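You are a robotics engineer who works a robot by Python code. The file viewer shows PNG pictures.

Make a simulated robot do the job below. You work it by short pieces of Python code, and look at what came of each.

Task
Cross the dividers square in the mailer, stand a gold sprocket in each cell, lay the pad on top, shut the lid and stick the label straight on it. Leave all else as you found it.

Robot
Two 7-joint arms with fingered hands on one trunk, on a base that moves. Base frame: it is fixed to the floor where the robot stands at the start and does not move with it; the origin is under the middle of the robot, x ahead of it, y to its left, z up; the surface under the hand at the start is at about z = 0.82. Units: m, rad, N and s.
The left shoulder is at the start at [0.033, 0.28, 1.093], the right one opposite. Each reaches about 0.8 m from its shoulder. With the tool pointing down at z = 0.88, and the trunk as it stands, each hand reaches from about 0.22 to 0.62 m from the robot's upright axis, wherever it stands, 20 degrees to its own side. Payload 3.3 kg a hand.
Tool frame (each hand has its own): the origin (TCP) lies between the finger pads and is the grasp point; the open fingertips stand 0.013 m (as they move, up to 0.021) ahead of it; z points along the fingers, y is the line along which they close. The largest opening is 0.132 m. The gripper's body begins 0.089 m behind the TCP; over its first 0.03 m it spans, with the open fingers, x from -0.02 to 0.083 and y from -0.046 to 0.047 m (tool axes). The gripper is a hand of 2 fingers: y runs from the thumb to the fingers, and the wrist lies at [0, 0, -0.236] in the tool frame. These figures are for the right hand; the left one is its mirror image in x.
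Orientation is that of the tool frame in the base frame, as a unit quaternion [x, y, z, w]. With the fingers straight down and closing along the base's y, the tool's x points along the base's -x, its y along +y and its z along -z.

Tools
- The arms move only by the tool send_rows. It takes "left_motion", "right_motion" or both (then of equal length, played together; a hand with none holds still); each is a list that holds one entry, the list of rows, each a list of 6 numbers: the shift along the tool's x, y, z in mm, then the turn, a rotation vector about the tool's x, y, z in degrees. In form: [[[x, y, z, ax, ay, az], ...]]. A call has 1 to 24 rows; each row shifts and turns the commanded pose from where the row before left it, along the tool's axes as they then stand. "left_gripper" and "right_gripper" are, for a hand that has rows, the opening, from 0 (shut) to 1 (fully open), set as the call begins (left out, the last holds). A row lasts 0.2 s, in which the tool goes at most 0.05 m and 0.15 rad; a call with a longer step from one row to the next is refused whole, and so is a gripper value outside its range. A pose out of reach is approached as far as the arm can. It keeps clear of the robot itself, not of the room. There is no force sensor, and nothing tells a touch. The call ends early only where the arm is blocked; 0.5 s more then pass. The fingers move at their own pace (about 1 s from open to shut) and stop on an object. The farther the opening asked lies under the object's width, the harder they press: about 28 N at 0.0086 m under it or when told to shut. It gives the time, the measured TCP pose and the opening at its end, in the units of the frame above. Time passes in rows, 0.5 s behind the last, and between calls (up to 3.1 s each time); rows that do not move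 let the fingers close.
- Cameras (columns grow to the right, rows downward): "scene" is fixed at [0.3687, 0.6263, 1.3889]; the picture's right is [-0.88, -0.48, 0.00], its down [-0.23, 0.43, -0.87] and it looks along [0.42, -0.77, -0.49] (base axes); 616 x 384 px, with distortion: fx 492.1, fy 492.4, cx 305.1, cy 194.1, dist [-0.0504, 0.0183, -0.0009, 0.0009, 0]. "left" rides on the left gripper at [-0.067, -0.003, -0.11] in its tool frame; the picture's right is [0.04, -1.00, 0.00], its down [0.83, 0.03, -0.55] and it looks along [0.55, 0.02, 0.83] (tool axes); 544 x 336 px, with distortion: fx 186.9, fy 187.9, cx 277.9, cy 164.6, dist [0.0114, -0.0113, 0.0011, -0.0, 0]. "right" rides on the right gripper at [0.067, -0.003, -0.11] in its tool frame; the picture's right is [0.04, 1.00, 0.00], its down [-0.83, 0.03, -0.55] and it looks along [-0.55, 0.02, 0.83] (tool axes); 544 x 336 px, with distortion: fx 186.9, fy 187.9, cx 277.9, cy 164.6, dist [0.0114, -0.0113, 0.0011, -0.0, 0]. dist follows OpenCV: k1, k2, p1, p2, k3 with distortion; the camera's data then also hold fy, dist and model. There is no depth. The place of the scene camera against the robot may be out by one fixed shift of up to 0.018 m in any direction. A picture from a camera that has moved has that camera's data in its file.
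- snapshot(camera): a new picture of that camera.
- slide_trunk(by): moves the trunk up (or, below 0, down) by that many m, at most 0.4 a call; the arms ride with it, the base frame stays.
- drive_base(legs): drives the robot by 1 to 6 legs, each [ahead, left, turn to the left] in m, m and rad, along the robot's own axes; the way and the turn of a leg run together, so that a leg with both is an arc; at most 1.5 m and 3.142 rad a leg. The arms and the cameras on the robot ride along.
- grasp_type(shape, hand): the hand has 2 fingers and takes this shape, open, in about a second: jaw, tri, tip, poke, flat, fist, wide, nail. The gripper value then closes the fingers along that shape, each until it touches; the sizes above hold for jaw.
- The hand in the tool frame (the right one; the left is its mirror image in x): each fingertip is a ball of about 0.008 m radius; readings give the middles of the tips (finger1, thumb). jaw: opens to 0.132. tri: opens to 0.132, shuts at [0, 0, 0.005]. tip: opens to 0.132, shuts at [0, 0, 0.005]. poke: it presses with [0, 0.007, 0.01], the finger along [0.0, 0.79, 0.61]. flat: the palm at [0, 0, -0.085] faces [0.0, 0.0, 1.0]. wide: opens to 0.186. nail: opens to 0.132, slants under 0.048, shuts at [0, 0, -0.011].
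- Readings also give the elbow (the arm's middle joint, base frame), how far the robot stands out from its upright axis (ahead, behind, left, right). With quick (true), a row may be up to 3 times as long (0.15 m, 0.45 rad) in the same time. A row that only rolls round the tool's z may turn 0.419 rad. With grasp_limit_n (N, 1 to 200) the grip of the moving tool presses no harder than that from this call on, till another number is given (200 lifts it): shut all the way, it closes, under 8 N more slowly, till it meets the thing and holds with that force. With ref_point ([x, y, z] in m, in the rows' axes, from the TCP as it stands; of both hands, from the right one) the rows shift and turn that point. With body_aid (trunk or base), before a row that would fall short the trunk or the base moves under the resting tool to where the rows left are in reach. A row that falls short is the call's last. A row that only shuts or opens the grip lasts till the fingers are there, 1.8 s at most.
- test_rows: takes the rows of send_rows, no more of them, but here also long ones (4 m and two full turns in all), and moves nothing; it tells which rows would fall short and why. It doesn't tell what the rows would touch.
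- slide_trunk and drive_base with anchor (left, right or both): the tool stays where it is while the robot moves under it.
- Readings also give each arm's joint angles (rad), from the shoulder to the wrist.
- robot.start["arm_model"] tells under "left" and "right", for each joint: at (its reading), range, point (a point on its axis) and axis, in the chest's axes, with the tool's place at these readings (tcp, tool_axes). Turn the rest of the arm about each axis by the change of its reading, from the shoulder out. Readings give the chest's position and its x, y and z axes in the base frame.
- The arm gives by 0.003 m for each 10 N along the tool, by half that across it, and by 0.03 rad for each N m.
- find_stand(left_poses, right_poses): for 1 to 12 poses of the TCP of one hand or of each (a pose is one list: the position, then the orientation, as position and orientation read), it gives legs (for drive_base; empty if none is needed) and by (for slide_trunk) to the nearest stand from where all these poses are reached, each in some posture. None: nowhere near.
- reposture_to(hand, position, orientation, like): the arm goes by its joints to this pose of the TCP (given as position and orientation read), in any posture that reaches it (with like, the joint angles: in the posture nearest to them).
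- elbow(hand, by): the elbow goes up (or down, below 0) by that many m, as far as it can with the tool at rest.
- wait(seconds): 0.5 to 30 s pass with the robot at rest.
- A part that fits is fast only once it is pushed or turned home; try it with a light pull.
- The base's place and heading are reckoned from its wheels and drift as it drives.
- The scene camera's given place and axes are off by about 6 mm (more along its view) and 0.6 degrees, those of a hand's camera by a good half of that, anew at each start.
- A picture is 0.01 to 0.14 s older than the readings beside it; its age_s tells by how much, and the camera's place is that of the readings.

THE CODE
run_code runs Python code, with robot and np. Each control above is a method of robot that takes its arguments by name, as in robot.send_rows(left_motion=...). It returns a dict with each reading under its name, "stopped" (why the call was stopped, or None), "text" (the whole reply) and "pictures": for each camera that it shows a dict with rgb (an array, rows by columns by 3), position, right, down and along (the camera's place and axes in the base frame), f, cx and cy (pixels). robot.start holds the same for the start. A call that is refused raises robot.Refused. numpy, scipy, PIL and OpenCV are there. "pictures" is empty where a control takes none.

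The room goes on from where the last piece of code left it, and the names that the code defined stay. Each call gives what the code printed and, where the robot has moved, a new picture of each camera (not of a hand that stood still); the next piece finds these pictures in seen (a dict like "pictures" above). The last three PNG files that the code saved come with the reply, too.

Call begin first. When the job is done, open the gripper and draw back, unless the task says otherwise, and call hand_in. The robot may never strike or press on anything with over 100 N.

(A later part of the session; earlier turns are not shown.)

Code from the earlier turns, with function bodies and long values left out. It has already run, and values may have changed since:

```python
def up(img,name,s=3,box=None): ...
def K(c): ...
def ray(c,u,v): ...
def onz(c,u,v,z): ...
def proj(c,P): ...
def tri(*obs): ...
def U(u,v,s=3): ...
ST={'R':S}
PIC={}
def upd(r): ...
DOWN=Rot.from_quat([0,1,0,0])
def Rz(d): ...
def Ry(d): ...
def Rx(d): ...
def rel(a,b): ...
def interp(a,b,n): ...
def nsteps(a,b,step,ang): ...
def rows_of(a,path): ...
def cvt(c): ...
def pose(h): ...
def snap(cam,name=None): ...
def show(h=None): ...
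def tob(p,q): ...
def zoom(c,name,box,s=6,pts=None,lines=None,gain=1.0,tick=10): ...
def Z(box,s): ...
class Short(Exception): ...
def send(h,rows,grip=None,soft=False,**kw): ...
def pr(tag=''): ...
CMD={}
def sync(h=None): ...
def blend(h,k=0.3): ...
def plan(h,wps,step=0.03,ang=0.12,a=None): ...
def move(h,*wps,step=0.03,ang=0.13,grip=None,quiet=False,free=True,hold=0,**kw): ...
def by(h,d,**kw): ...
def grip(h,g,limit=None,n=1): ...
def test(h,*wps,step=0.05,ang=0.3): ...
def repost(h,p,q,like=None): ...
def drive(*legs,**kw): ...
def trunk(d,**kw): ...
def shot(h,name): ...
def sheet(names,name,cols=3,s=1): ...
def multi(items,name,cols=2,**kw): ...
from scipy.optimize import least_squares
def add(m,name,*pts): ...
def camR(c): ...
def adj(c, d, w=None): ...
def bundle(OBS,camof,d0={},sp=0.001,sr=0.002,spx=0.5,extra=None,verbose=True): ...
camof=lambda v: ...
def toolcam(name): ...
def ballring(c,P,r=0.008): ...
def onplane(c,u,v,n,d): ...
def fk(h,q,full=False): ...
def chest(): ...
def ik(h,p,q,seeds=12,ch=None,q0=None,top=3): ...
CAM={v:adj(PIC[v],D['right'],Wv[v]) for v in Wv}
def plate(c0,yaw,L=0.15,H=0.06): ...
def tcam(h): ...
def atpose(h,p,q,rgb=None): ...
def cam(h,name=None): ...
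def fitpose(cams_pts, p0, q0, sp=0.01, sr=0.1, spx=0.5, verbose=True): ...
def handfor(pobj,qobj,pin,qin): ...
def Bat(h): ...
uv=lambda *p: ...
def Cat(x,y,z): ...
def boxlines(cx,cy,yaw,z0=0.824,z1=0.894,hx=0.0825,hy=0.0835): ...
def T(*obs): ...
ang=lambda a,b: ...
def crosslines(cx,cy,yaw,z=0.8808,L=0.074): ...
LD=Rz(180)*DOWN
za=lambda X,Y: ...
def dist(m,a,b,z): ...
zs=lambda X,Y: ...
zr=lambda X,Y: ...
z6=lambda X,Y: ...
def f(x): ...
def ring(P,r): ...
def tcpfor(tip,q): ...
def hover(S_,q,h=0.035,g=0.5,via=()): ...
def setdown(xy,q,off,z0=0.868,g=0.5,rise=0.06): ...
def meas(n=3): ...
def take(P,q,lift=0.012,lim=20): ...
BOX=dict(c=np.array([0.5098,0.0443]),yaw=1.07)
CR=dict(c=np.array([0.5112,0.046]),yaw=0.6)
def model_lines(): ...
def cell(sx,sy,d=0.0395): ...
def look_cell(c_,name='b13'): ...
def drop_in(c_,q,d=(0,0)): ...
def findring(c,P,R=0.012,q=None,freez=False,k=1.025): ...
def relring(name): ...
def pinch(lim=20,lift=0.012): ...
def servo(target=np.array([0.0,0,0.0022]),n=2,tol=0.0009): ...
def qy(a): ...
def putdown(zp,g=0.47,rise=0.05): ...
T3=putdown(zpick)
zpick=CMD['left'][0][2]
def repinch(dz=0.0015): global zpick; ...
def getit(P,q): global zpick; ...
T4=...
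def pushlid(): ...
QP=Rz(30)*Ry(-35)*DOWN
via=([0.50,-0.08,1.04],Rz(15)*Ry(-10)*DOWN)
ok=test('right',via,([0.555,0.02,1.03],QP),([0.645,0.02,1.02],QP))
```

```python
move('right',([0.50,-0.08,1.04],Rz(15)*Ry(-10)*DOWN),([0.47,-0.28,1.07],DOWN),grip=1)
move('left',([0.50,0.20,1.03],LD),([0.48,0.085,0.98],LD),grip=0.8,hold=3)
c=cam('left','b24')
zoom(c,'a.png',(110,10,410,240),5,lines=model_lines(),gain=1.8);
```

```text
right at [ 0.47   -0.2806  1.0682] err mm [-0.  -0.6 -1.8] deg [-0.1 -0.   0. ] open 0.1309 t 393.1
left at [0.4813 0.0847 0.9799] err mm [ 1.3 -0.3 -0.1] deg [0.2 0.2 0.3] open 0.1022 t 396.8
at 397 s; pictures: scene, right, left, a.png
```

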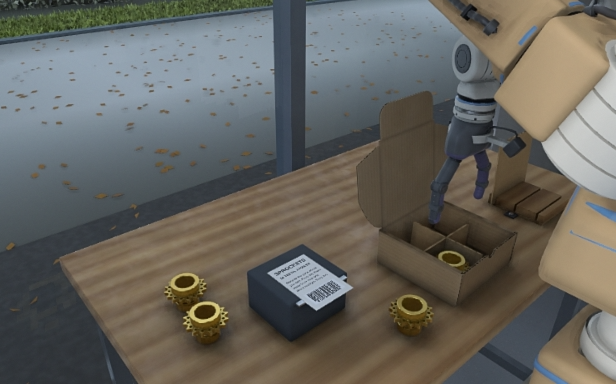

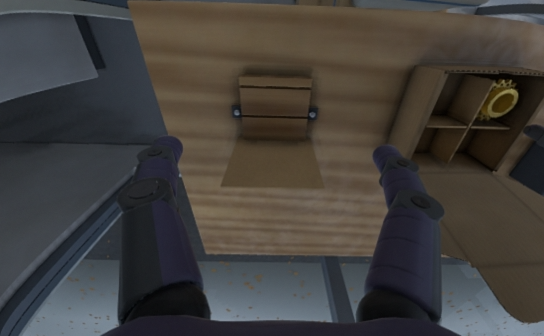

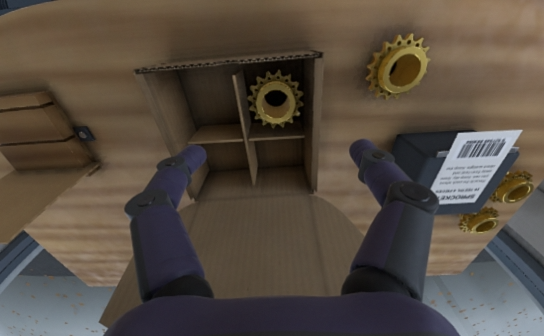

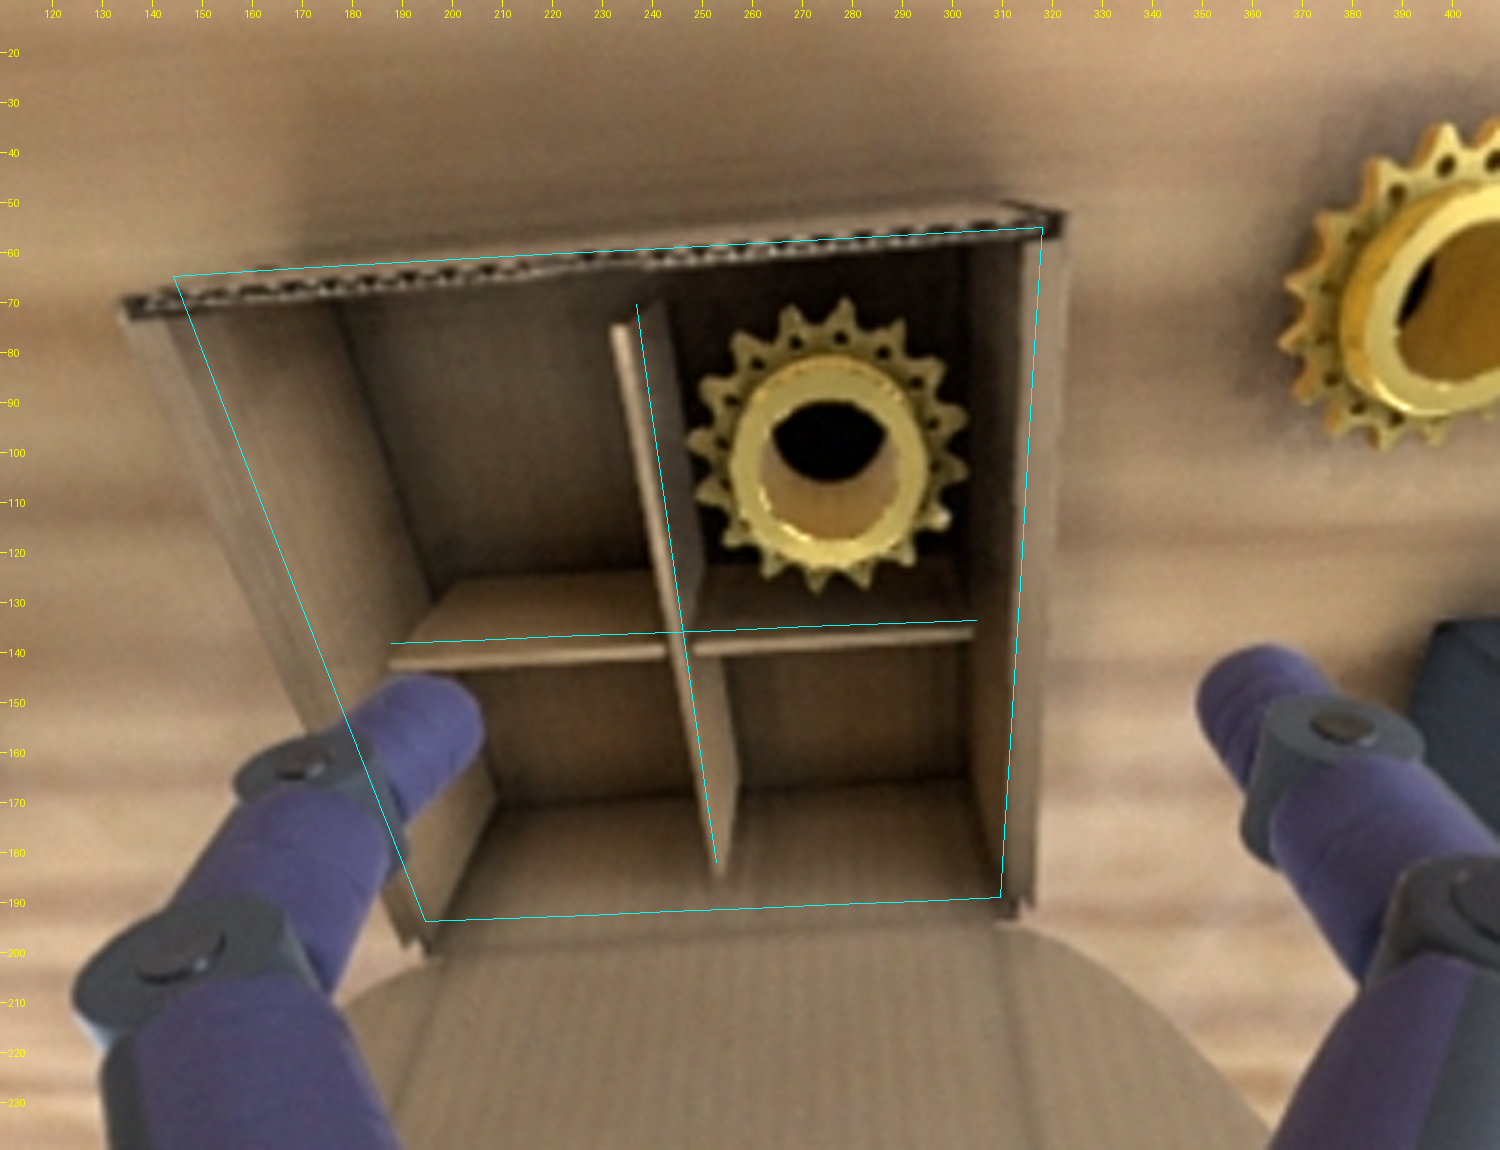

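```python
def relocate(c,z,Bf,Bb,Ar,Al,FR,FL,BR=None,BL=None):
    e={k:onz(c,*z(*p),0.877) for k,p in dict(Bf=Bf,Bb=Bb,Ar=Ar,Al=Al).items()}
    ya,yb=ang(e['Ar'],e['Al'])-90,ang(e['Bf'],e['Bb'])
    CR['c']=np.array([((e['Ar']+e['Al'])/2)[0],((e['Bf']+e['Bb'])/2)[1]]); CR['yaw']=(ya+yb)/2
    loc=[(-0.0865,-0.0915),(-0.0865,0.0915),(0.0845,-0.0915),(0.0845,0.0915)]
    pts=[(l,onz(c,*z(*p),0.889)[:2]) for l,p in zip(loc,(FR,FL,BR,BL)) if p]
    s=least_squares(lambda x:np.concatenate([x[:2]+Rz(x[2]).apply([*l,0])[:2]-p for l,p in pts])*1000,[*BOX['c'],BOX['yaw']])
    BOX['c']=s.x[:2];BOX['yaw']=s.x[2]
    print('A yaw',round(ya,2),'B yaw',round(yb,2),CR,BOX,'res',s.fun.round(1))
relocate(c,Z((110,10),5),(619,325),(720,876),(390,666),(974,635),(116,301),(1070,212),(404,948),(1034,906))
QV=Rz(-10)*LD
P=hover(T4,QV,g=0.47,via=[([0.52,0.25,1.02],LD),([0.70,0.47,0.97],QV)])
off=getit(P,QV)
```

```text
A yaw 1.47 B yaw 2.39 {'c': array([0.5163, 0.0442]), 'yaw': np.float64(1.9295491630640158)} {'c': array([0.5145, 0.0425]), 'yaw': np.float64(2.7273512172628944)} res [ 0.5  1.   1.1 -1.6 -1.3  2.  -0.3 -1.4]
left at [0.7138 0.4722 0.9104] err mm [ 0.7  1.5 -0.6] deg [ 0.  -0.5 -0.2] open 0.0619 t 401.7
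found [0.7128 0.4702 0.868 ] 120.2
!! [('left hand out of reach, approached as far as the arm can', 'row 6 (row 6: joint 3 at its end (1 is at the shoulder); short by 0.006 m and 0.0 rad)')] None
left p [0.7103 0.4702 0.8811] z [ 0.004  0.    -1.   ] y [-0.178 -0.984 -0.001] open 0.0619 q [ 1.56  0.31 -2.52  0.46 -0.98  0.81  0.24] elb [0.49 0.4  1.22]
 chest [0.1949 0.045  1.2531] base [0.1896, -0.023, -0.382] trunk [-0.535, 0.226]
Traceback (most recent call last):
  File "code73", line 14, in <module>
    off=getit(P,QV)
  File "code68", line 5, in getit
    move('left',(tcpfor([P[0],P[1],GZ+0.004],q),q),step=0.006,hold=1,quiet=True); move('left',(tcpfor([P[0],P[1],GZ],q),q),step=0.003,hold=3)
    ~~~~^^^^^^^^^^^^^^^^^^^^^^^^^^^^^^^^^^^^^^^^^^^^^^^^^^^^^^^^^^^^^^^^^^^^^^^^
  File "code15", line 18, in move
    try: r=send(h,rows_of(a,path),grip,**kw)
           ~~~~^^^^^^^^^^^^^^^^^^^^^^^^^^^^^
  File "code12", line 12, in send
    show(h); raise Short()
             ^^^^^^^^^^^^^
Short
at 404 s; pictures: scene, left, a.png
```

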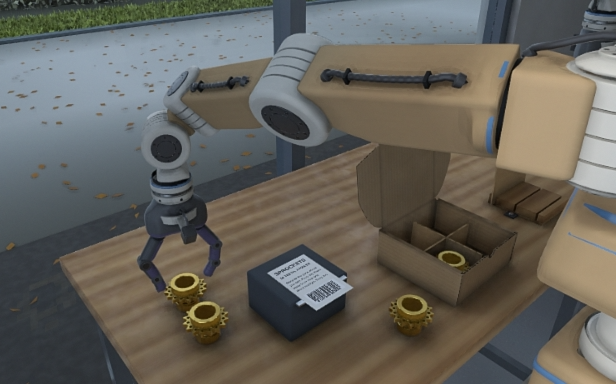

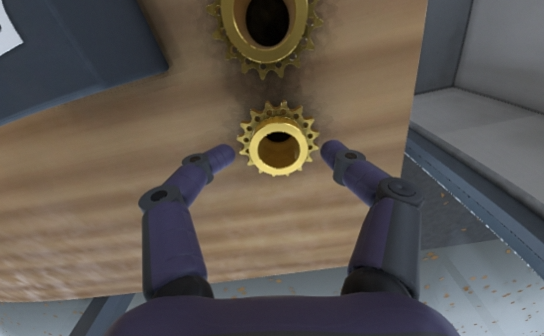

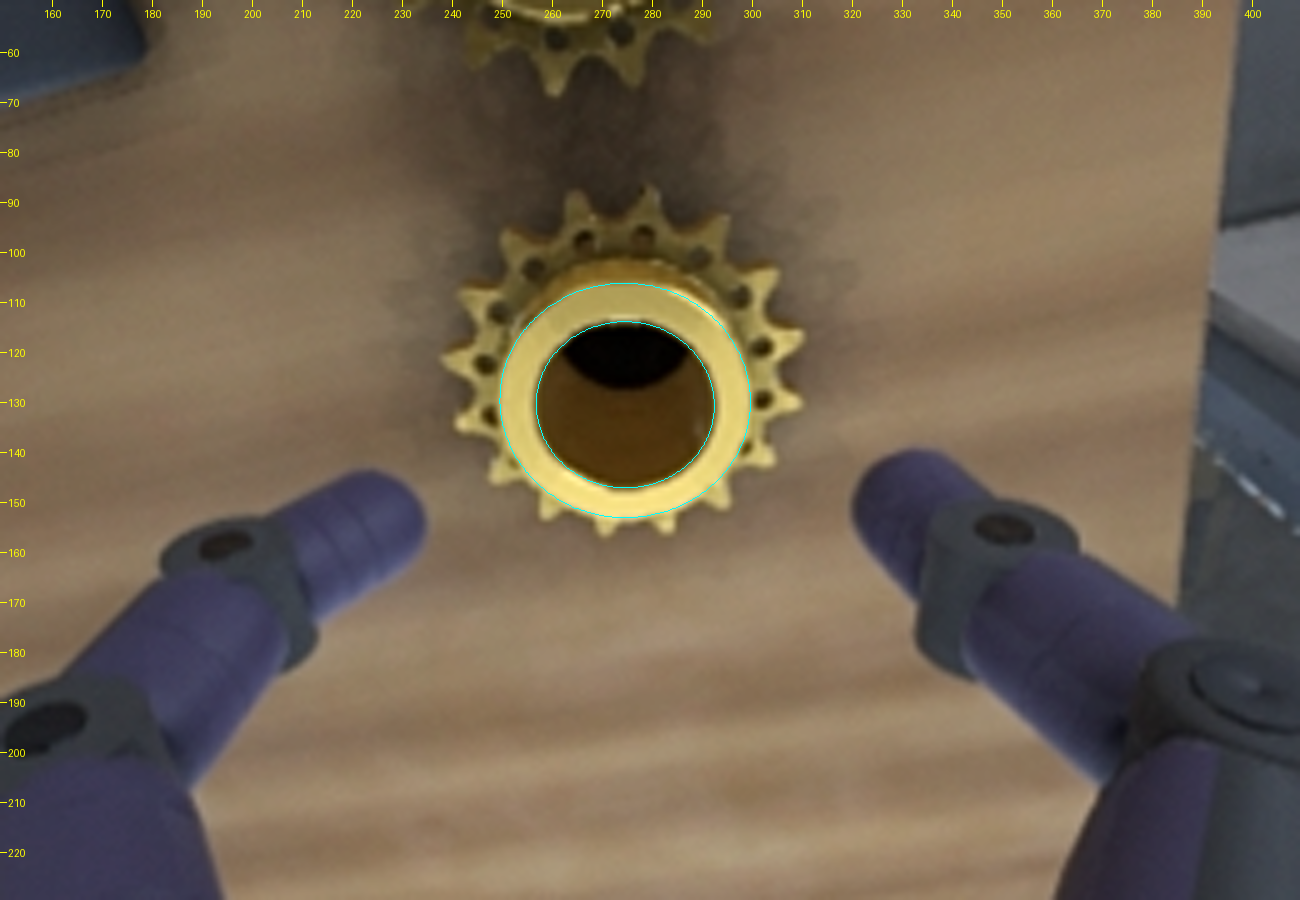

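```python
move('left',([0.69,0.47,0.97],QV))
trunk(-0.06)
P=hover(T4,QV,g=0.47)
off=getit(P,QV); show('left')
```

```text
left at [0.6899 0.4699 0.9689] err mm [-0.1 -0.1 -1.1] deg [-0.3 -0.1  0.4] open 0.0619 t 405.8
left p [0.6916 0.4701 0.9104] z [ 0.003 -0.006 -1.   ] y [-0.167 -0.986  0.005] open 0.0619 q [ 1.76  0.48 -2.02  0.63 -1.46  0.39 -0.03] elb [0.48 0.44 1.22]
right p [ 0.4695 -0.2811  1.0111] z [ 0.002 -0.002 -1.   ] y [-0.     1.    -0.002] open 0.1309 q [ 2.37  0.96 -1.94  2.37 -1.46  0.49  1.36] elb [ 0.36 -0.46  1.32]
 chest [0.1977 0.0458 1.1915] base [0.1896, -0.023, -0.382] trunk [-0.475, 0.286]
left at [0.7141 0.4684 0.9087] err mm [ 1.  -2.3 -2.3] deg [ 0.2  0.3 -0.1] open 0.0619 t 408.2
found [0.7135 0.4704 0.868 ] 126.8
left at [0.7133 0.4701 0.8689] err mm [-0.1 -0.3 -2.1] deg [ 0.2  0.3 -0.1] open 0.0619 t 410.9
servo [-0.   0.3  2.8] 149
servo [ 0.5 -0.6  0.3] 148
before [ 0.5 -0.7  0.4] 136
left open 0.0404 tips [[-0.0002, 0.0284, 0.0052], [0.0002, -0.0272, 0.0037]]
pinched [0.7 0.  0.8] 137
left at [0.7136 0.4715 0.8776] err mm [0.3 0.9 1. ] deg [0.2 0.1 0. ] open 0.0404 t 415.0
left at [0.7129 0.4723 0.8854] err mm [-0.5  1.7  0.8] deg [0.2 0.1 0. ] open 0.0404 t 415.7
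lifted [0.5 0.  1.1] 131
left p [0.7129 0.4723 0.8854] z [-0.002  0.004 -1.   ] y [-0.173 -0.985 -0.003] open 0.0404 q [ 1.69  0.3  -2.51  0.44 -1.18  0.84  0.1 ] elb [0.5 0.4 1.2]
 chest [0.199  0.0463 1.1973] base [0.1896, -0.023, -0.382] trunk [-0.475, 0.286]
at 416 s; pictures: scene, right, left, a.png
```

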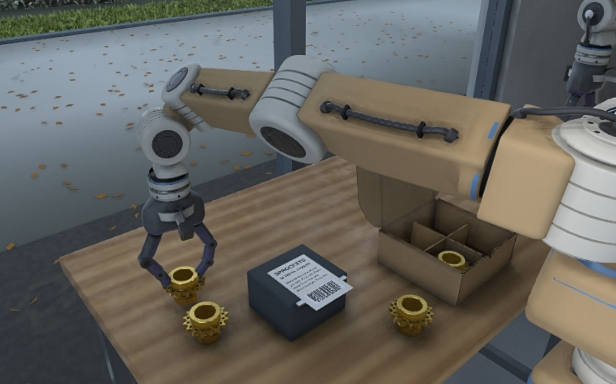

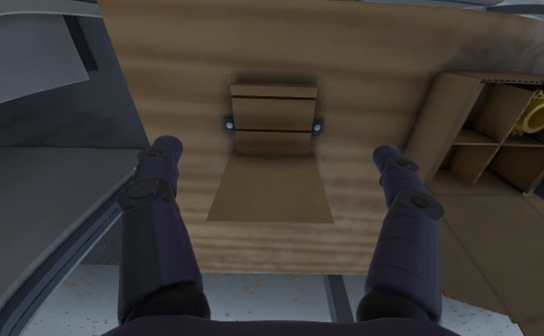

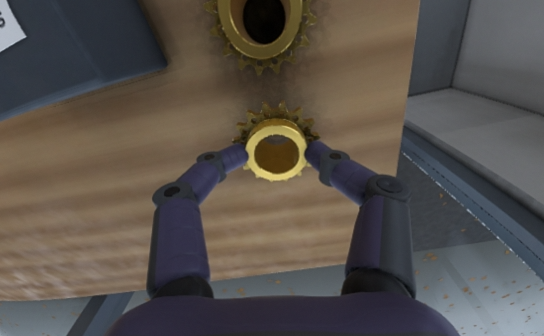

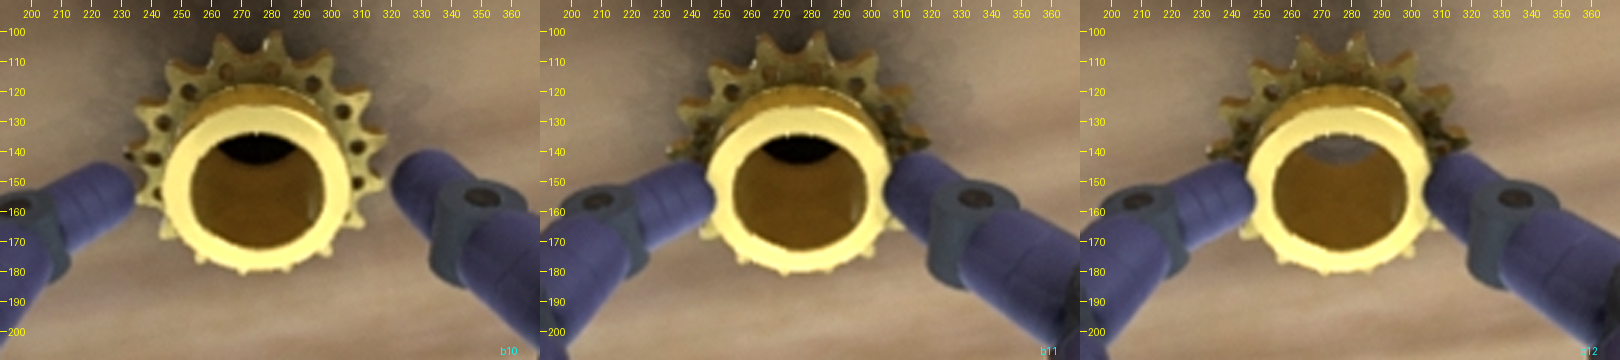

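```python
QD=Rz(-41)*LD
c_=cell(1,1); print(c_,zpick)
wps=[([0.705,0.465,0.965],QV),([0.53,0.27,0.965],QD),([0.535,0.10,0.965],QD),([c_[0],c_[1]+0.001,0.95],QD)]
if test('left',*wps,([c_[0],c_[1],0.873],QD)):
    move('left',wps[0],step=0.012); move('left',*wps[1:],step=0.02,ang=0.07,hold=3)
    move('left',([c_[0],c_[1]+0.001,0.935],QD),step=0.006,hold=3)
    look_cell(c_)
```

```text
[0.5539 0.0855 0.    ] 0.8726455567235718
every row is in reach
left at [0.7033 0.465  0.9674] err mm [-1.7 -0.   2.4] deg [0.2 0.1 0. ] open 0.0404 t 417.7
left at [0.5527 0.0877 0.9478] err mm [-1.3  1.1 -2.2] deg [-0.1  0.  -0.2] open 0.0404 t 424.5
left at [0.5535 0.0865 0.934 ] err mm [-0.5 -0.1 -1. ] deg [-0.   0.  -0.2] open 0.0404 t 425.8
ring [0.5532 0.0878 0.9337] 26 target [0.5539 0.0855 0.    ]
at 426 s; pictures: scene, left, a.png
```

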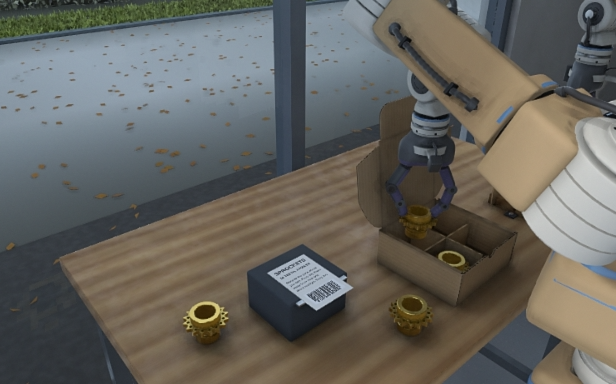

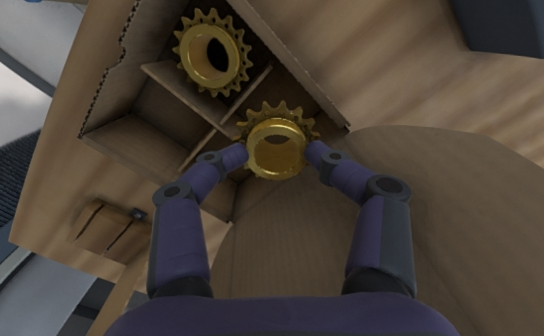

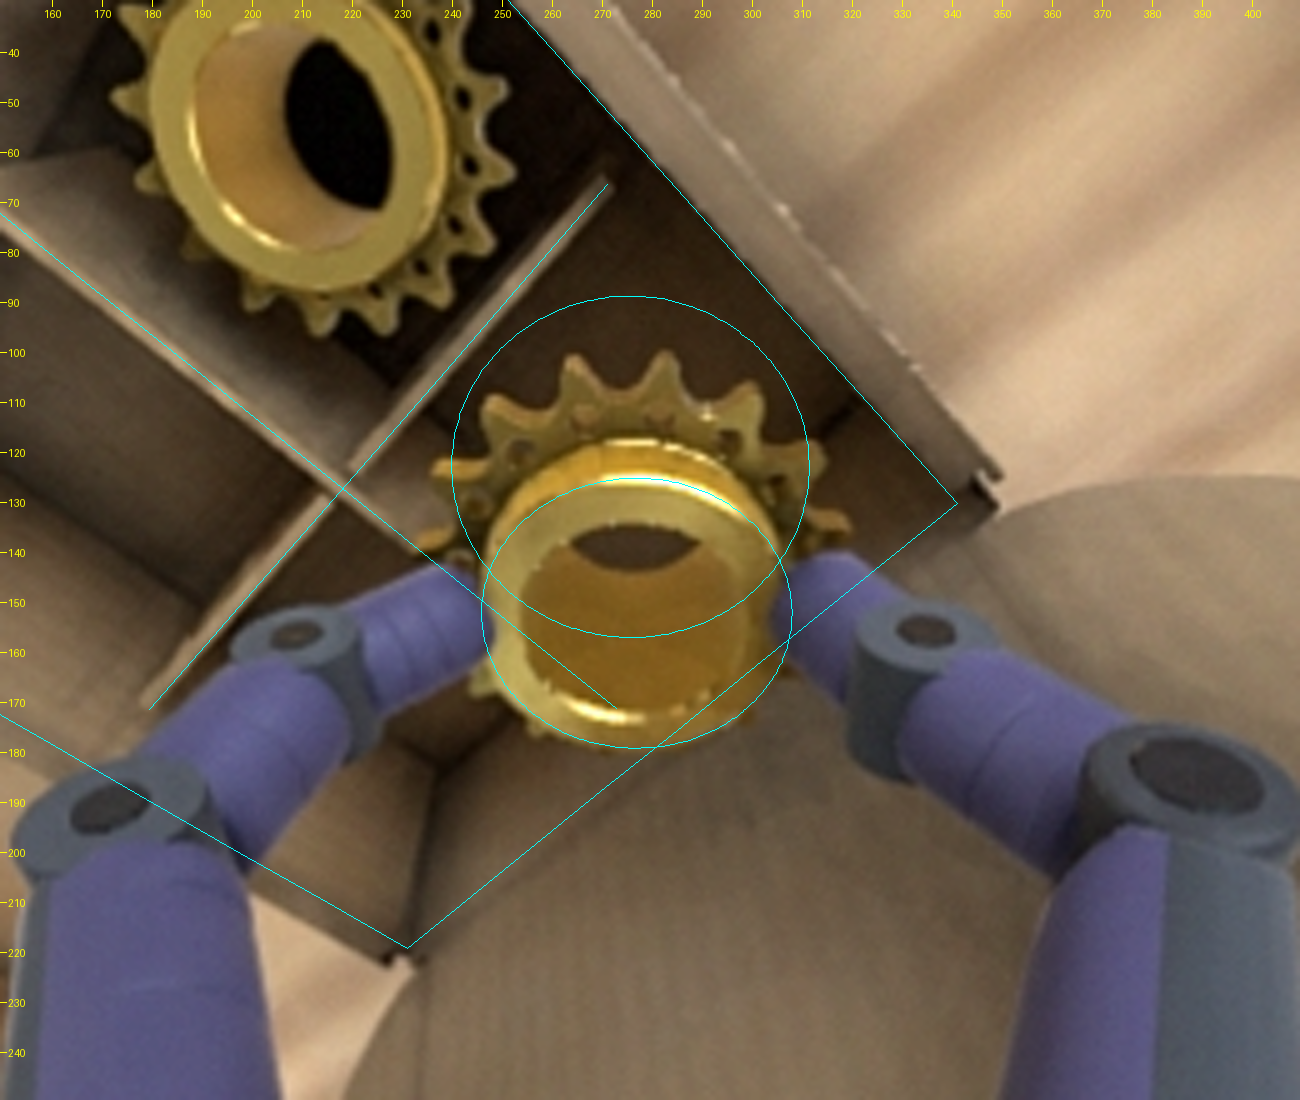

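```python
def drop_in(c_,q,d=(0,0),zr=None):
    zr=zr or zpick+0.0025
    p=CMD['left'][0]+[d[0],d[1],0]
    move('left',([p[0],p[1],0.904],q),step=0.006,hold=2); cam('left','b13')
    move('left',([p[0],p[1],zr+0.008],q),step=0.004,free=False)
    move('left',([p[0],p[1],zr],q),step=0.003,hold=2,free=False)
    cam('left','b14')
    grip('left',0.375,n=3); cam('left','b15')
    by('left',[0,0,0.015],step=0.004,free=False); by('left',[0,0,0.05],step=0.012,hold=2)
    c=cam('left','b16'); P2,s_=findring(c,c_+[0,0,0.871],0.006); print('stands',P2,round(s_),'target',c_)
    multi([(k,(170,50,390,250),2.5) for k in ('b13','b14','b15')],'b.png',gain=1.7,cols=3)
    zoom(c,'a.png',(130,0,410,250),5,lines=model_lines()+[ring(P2,0.022)],gain=1.7)
    return P2
BL=drop_in(c_,QD,(-0.0003,-0.0012))
```

```text
left at [0.5536 0.0858 0.9042] err mm [0.1 0.5 0.2] deg [-0.1  0.  -0.2] open 0.0404 t 427.5
left at [0.554  0.0861 0.8823] err mm [ 0.5  0.8 -0.8] deg [-0.1  0.  -0.2] open 0.0404 t 429.0
left at [0.5535 0.085  0.8758] err mm [ 0.  -0.3  0.7] deg [-0.1  0.  -0.2] open 0.0404 t 430.2
left open 0.0495 tips [[0.0001, 0.0325, 0.0052], [0.0004, -0.0332, 0.0042]]
left at [0.5533 0.0841 0.8893] err mm [-0.2 -1.2 -0.8] deg [-0.1  0.  -0.2] open 0.0497 t 432.5
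left at [0.5531 0.0856 0.9407] err mm [-0.4  0.2  0.6] deg [-0.1  0.  -0.2] open 0.0497 t 434.0
stands [0.5533 0.0845 0.871 ] 23 target [0.5539 0.0855 0.    ]
at 434 s; pictures: scene, left, b.png, a.png
```

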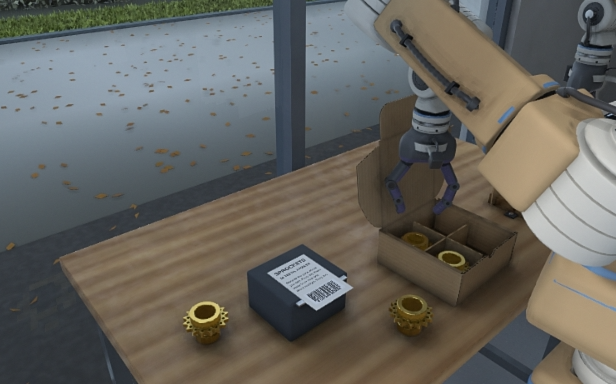

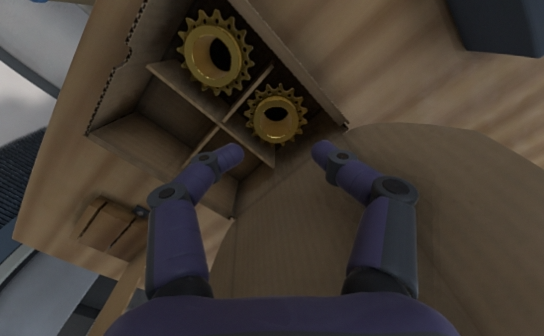

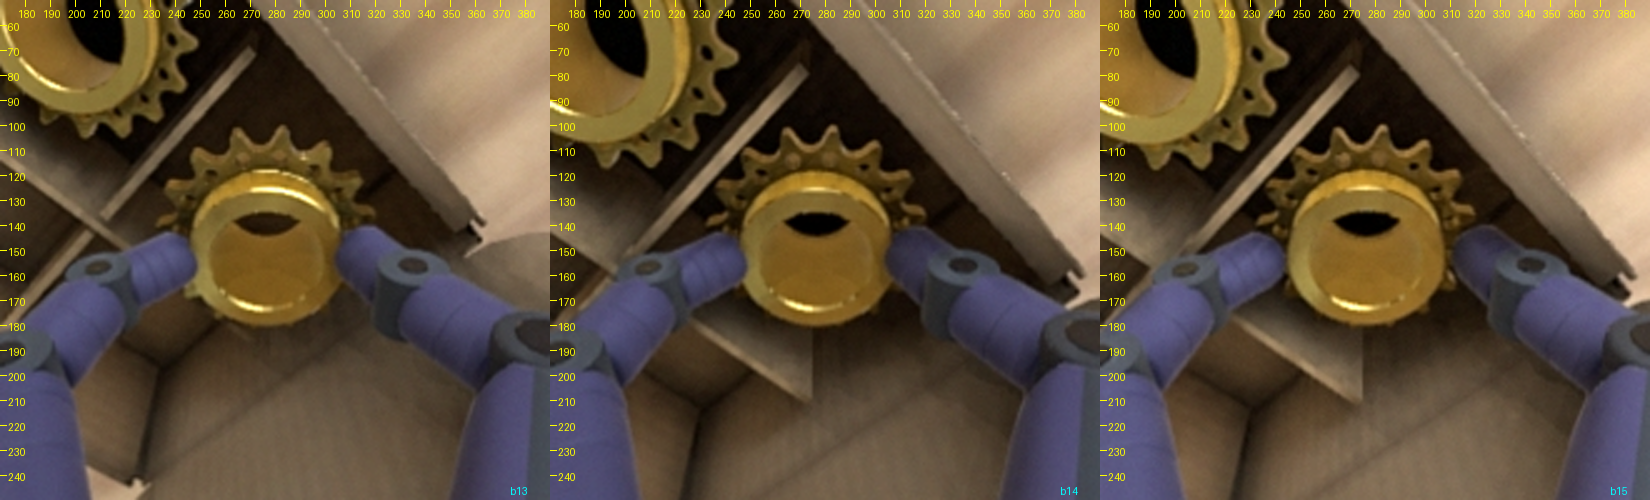

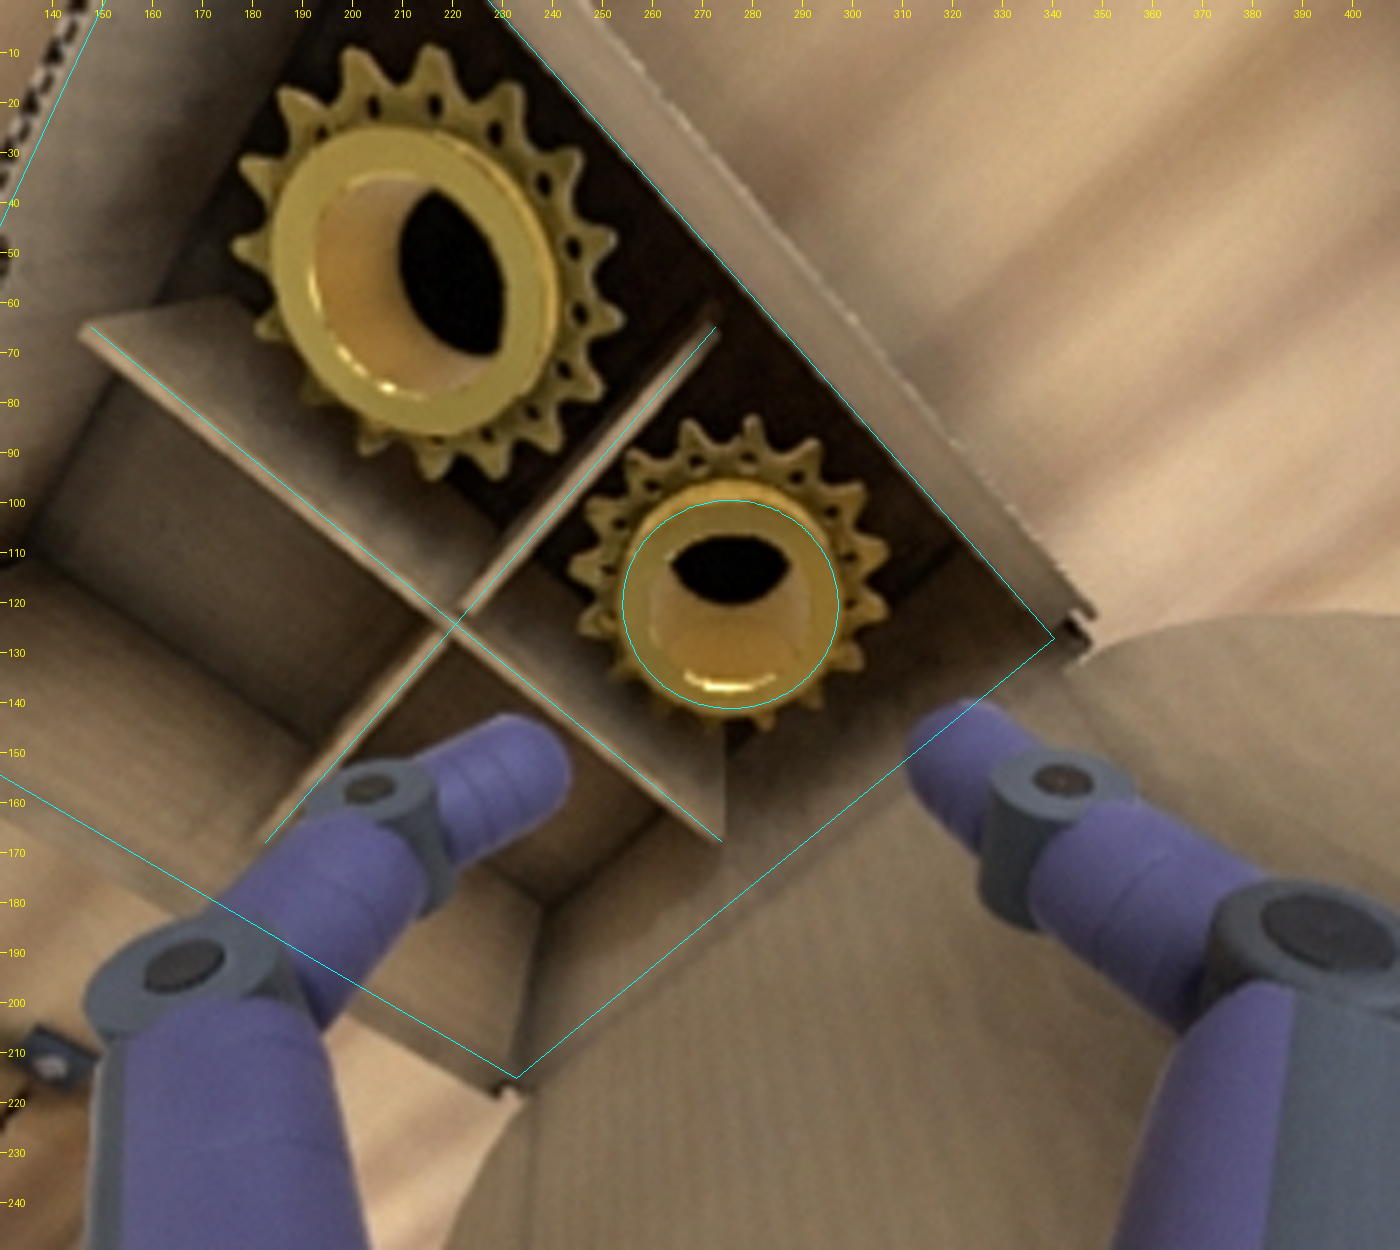

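```python
move('left',([0.53,0.11,0.98],QD),([0.52,0.30,1.0],Rz(-20)*LD),grip=0.47)
print('post foot',T(('r3',)+U(530,122),('r4',)+U(480,122)),onz(CAM['r3'],*U(530,122),0),onz(CAM['r2'],165,43,0))
print('leg',onz(CAM['r3'],*U(752,165),0))
print(ST['R']['stands out'])
print(T(('r2',)+(20,56),('r3',)+(5,50)))
up(PIC['r2']['rgb'],'a.png',2); up(PIC['l2']['rgb'],'b.png',2)
```

```text
left at [0.5174 0.2993 0.9985] err mm [-2.6 -0.7 -1.5] deg [ 0.  -0.3  0. ] open 0.0625 t 436.3
post foot (array([ 0.3516, -0.8293, -0.0115]), [0.0005, 0.0005]) [ 0.3518 -0.8241  0.    ] [ 0.3534 -0.8297  0.    ]
leg [ 0.3997 -0.4458  0.    ]
[0.368, 0.299, 0.504, 0.57]
(array([ 0.3699, -1.0412,  0.5915]), [0.0081, 0.0081])
at 436 s; pictures: scene, left, a.png, b.png
```

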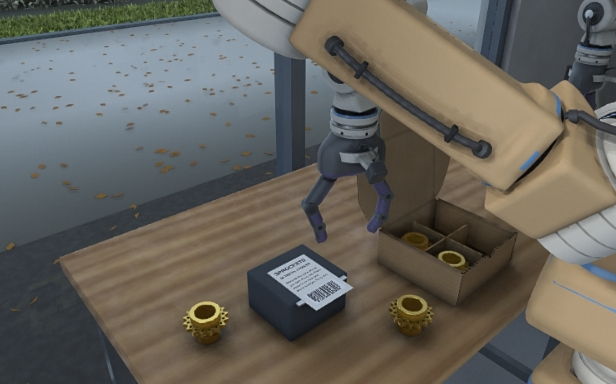

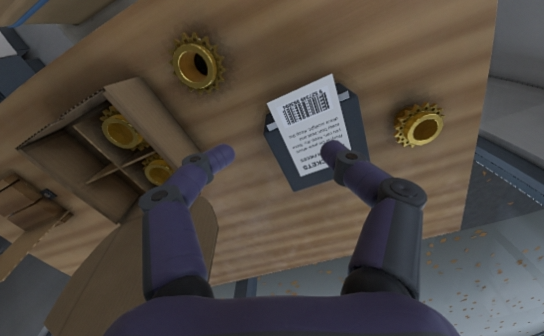

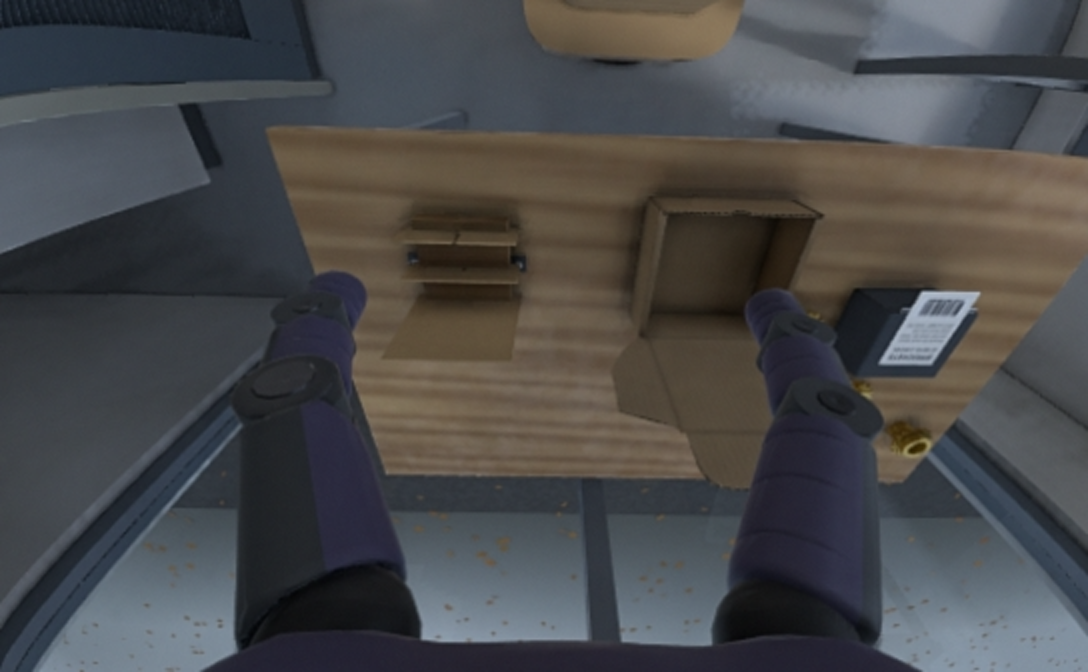

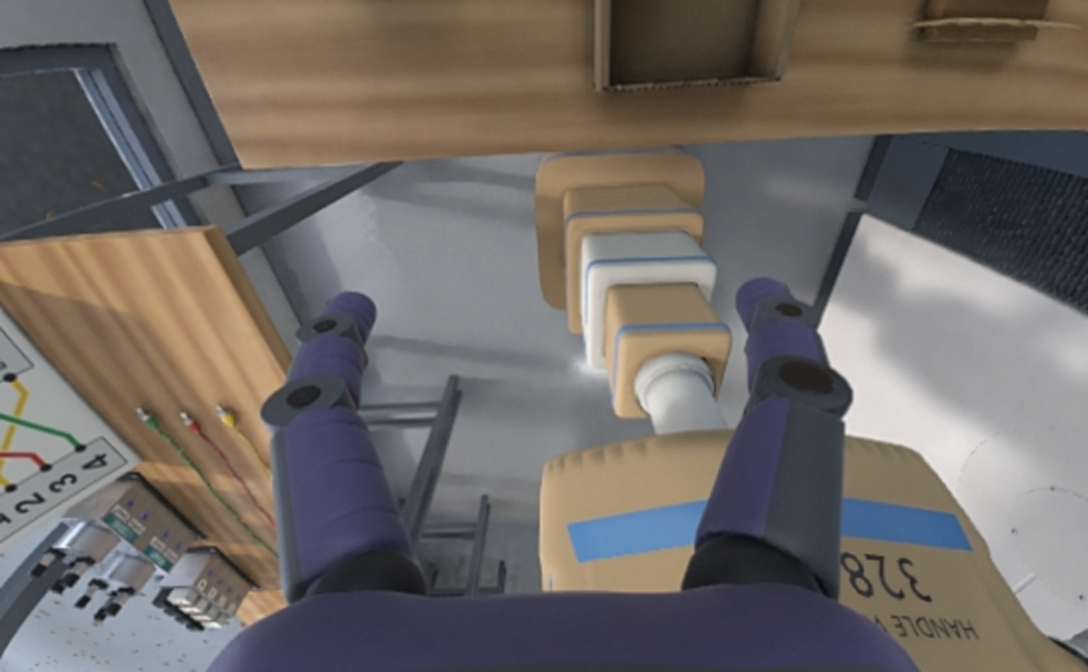

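```python
drive([0,-0.08,0])
move('left',([0.485,0.05,0.98],LD),grip=0.8,hold=3)
c=cam('left','b24')
zoom(c,'a.png',(130,10,430,240),5,lines=model_lines(),gain=1.8);
```

```text
left p [0.5184 0.2201 0.9982] z [-0.002 -0.    -1.   ] y [-0.344 -0.939  0.001] open 0.0625 q [ 2.3   0.64 -2.02  2.16 -1.25  0.44  1.13] elb [0.42 0.4  1.34]
right p [ 0.4677 -0.3584  1.0117] z [ 0.004 -0.001 -1.   ] y [ 0.002  1.    -0.001] open 0.1309 q [ 2.36  0.96 -1.94  2.37 -1.46  0.48  1.36] elb [ 0.35 -0.54  1.32]
 chest [ 0.1969 -0.0329  1.1922] base [0.1638, -0.0976, -0.386] trunk [-0.475, 0.286]
left at [0.4871 0.0514 0.9803] err mm [2.1 1.4 0.3] deg [0.2 0.  0.1] open 0.1017 t 440.0
at 440 s; pictures: scene, right, left, a.png
```

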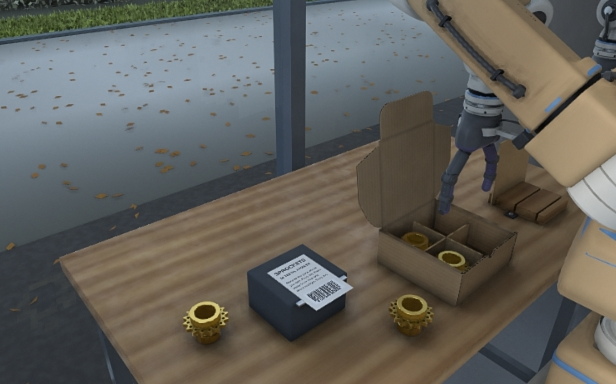

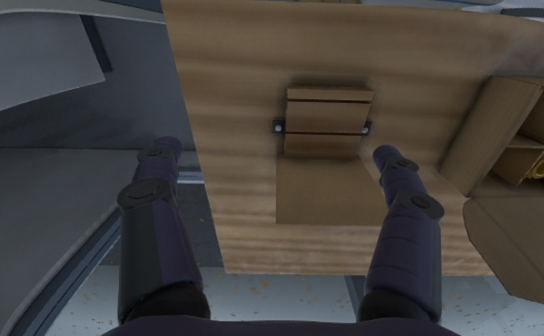

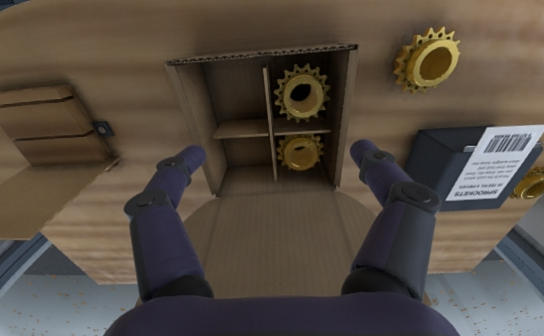

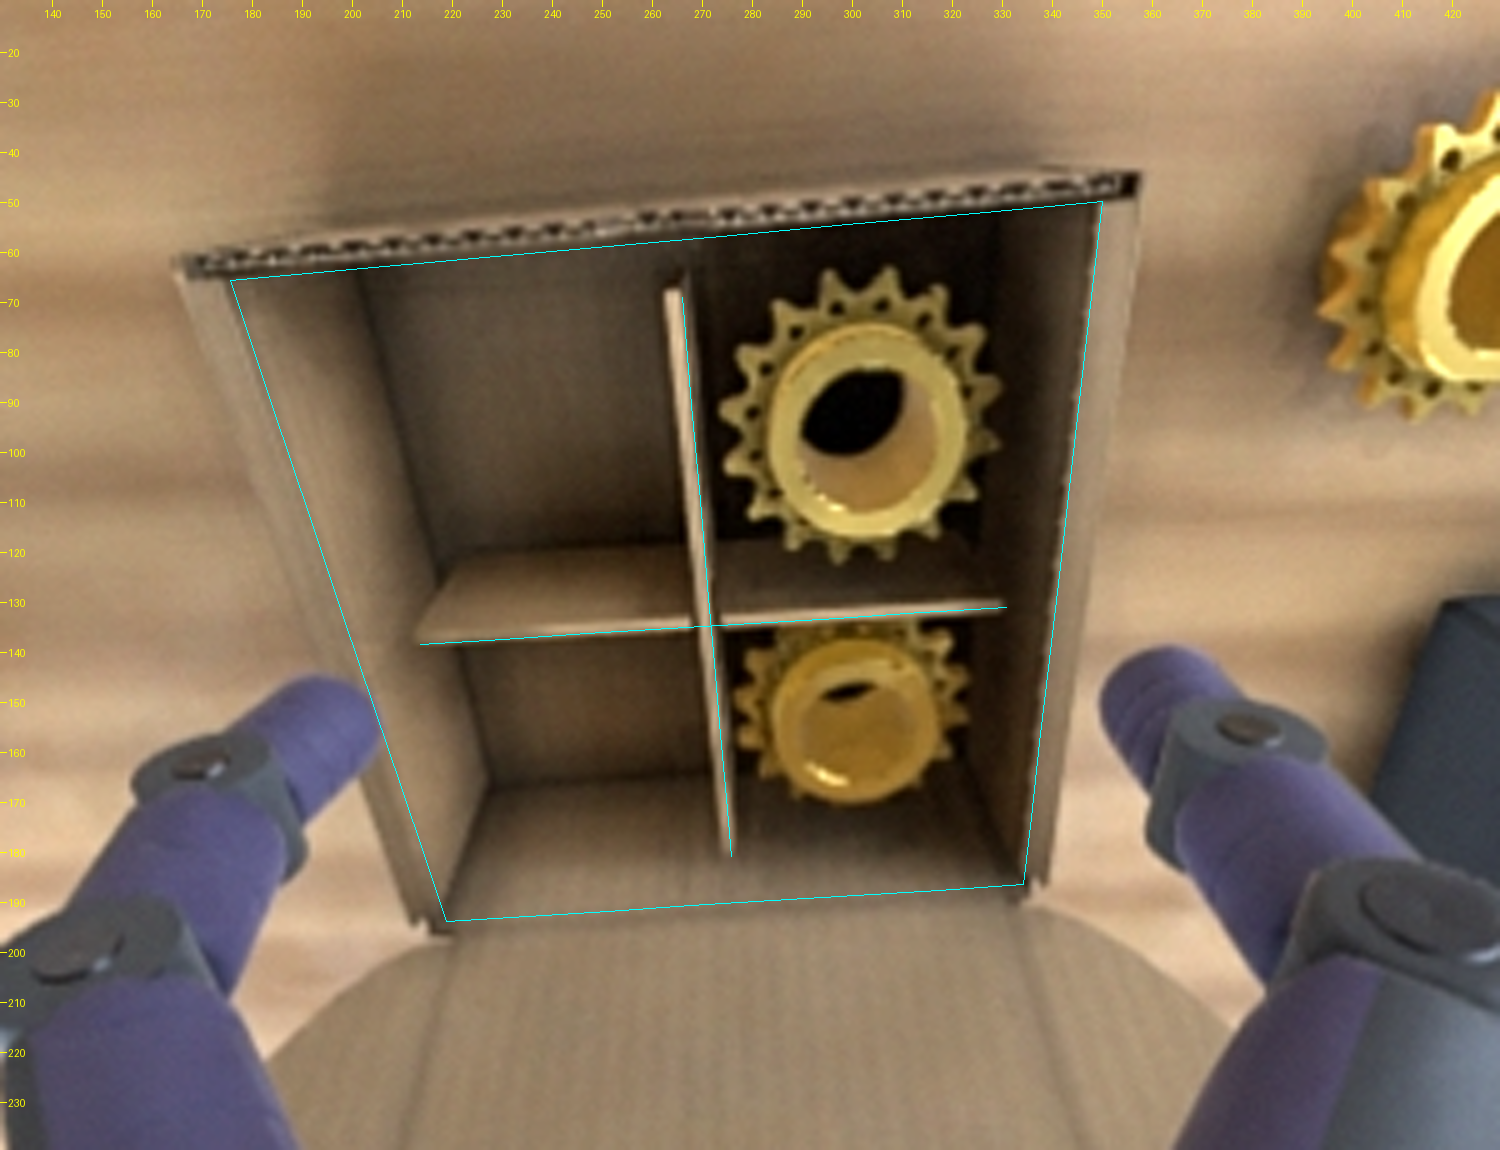

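```python
relocate(c,Z((130,10),5),(672,290),(727,858),(417,638),(1003,604),(170,258),(1143,172),(411,925),(1048,884))
QV=Rz(-10)*LD
P=hover(T3,QV,g=0.47,via=[([0.52,0.25,1.0],LD),([0.62,0.47,0.97],QV)])
off=getit(P,QV)
QD=Rz(-41)*LD
c_=cell(1,-1,0.040); print(c_,zpick)
wps=[([0.625,0.475,0.965],QV),([0.53,0.27,0.965],QD),([0.535,0.02,0.965],QD),([c_[0],c_[1],0.95],QD)]
if off is not None and test('left',*wps,([c_[0],c_[1],0.873],QD)):
    move('left',wps[0],step=0.012); move('left',*wps[1:],step=0.02,ang=0.07,hold=3)
    move('left',([c_[0],c_[1],0.935],QD),step=0.006,hold=3)
    look_cell(c_)
```

```text
A yaw 1.65 B yaw 2.14 {'c': array([0.515 , 0.0425]), 'yaw': np.float64(1.8930387924909942)} {'c': array([0.5135, 0.0408]), 'yaw': np.float64(2.6400015103578753)} res [ 0.3  0.7  0.1 -0.6 -0.3  1.  -0.  -1. ]
left at [0.6287 0.4788 0.9116] err mm [ 0.  -1.4  0.6] deg [-0.1 -0.   0.1] open 0.0612 t 444.9
found [0.63   0.4811 0.868 ] 109.0
left at [0.6302 0.4806 0.8716] err mm [ 0.2 -0.5  0.6] deg [-0.1 -0.   0.1] open 0.0612 t 447.7
servo [0.6 0.4 0.3] 147
before [0.7 0.4 0.3] 141
left open 0.0407 tips [[0.0003, 0.0281, 0.0047], [0.0006, -0.0282, 0.0049]]
pinched [0.7 0.1 0.8] 144
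left at [0.6283 0.4809 0.8761] err mm [-1.7 -0.   0.9] deg [-0.1  0.1  0.1] open 0.0407 t 450.9
left at [0.6295 0.4811 0.8819] err mm [-0.5  0.1 -1.3] deg [-0.1  0.1  0.1] open 0.0407 t 452.0
lifted [0.7 0.1 0.7] 134
[0.5568 0.0044 0.    ] 0.8711800000000001
every row is in reach
left at [0.6234 0.4751 0.9663] err mm [-1.6  0.1  1.3] deg [-0.1 -0.   0.1] open 0.0407 t 453.8
left at [0.5539 0.004  0.9473] err mm [-2.9 -0.4 -2.7] deg [ 0.4 -0.2  0. ] open 0.0407 t 460.9
left at [0.5551 0.004  0.9349] err mm [-1.6 -0.4 -0.1] deg [ 0.4 -0.2  0. ] open 0.0408 t 462.3
ring [0.5555 0.0051 0.934 ] 42 target [0.5568 0.0044 0.    ]
at 462 s; pictures: scene, left, a.png
```

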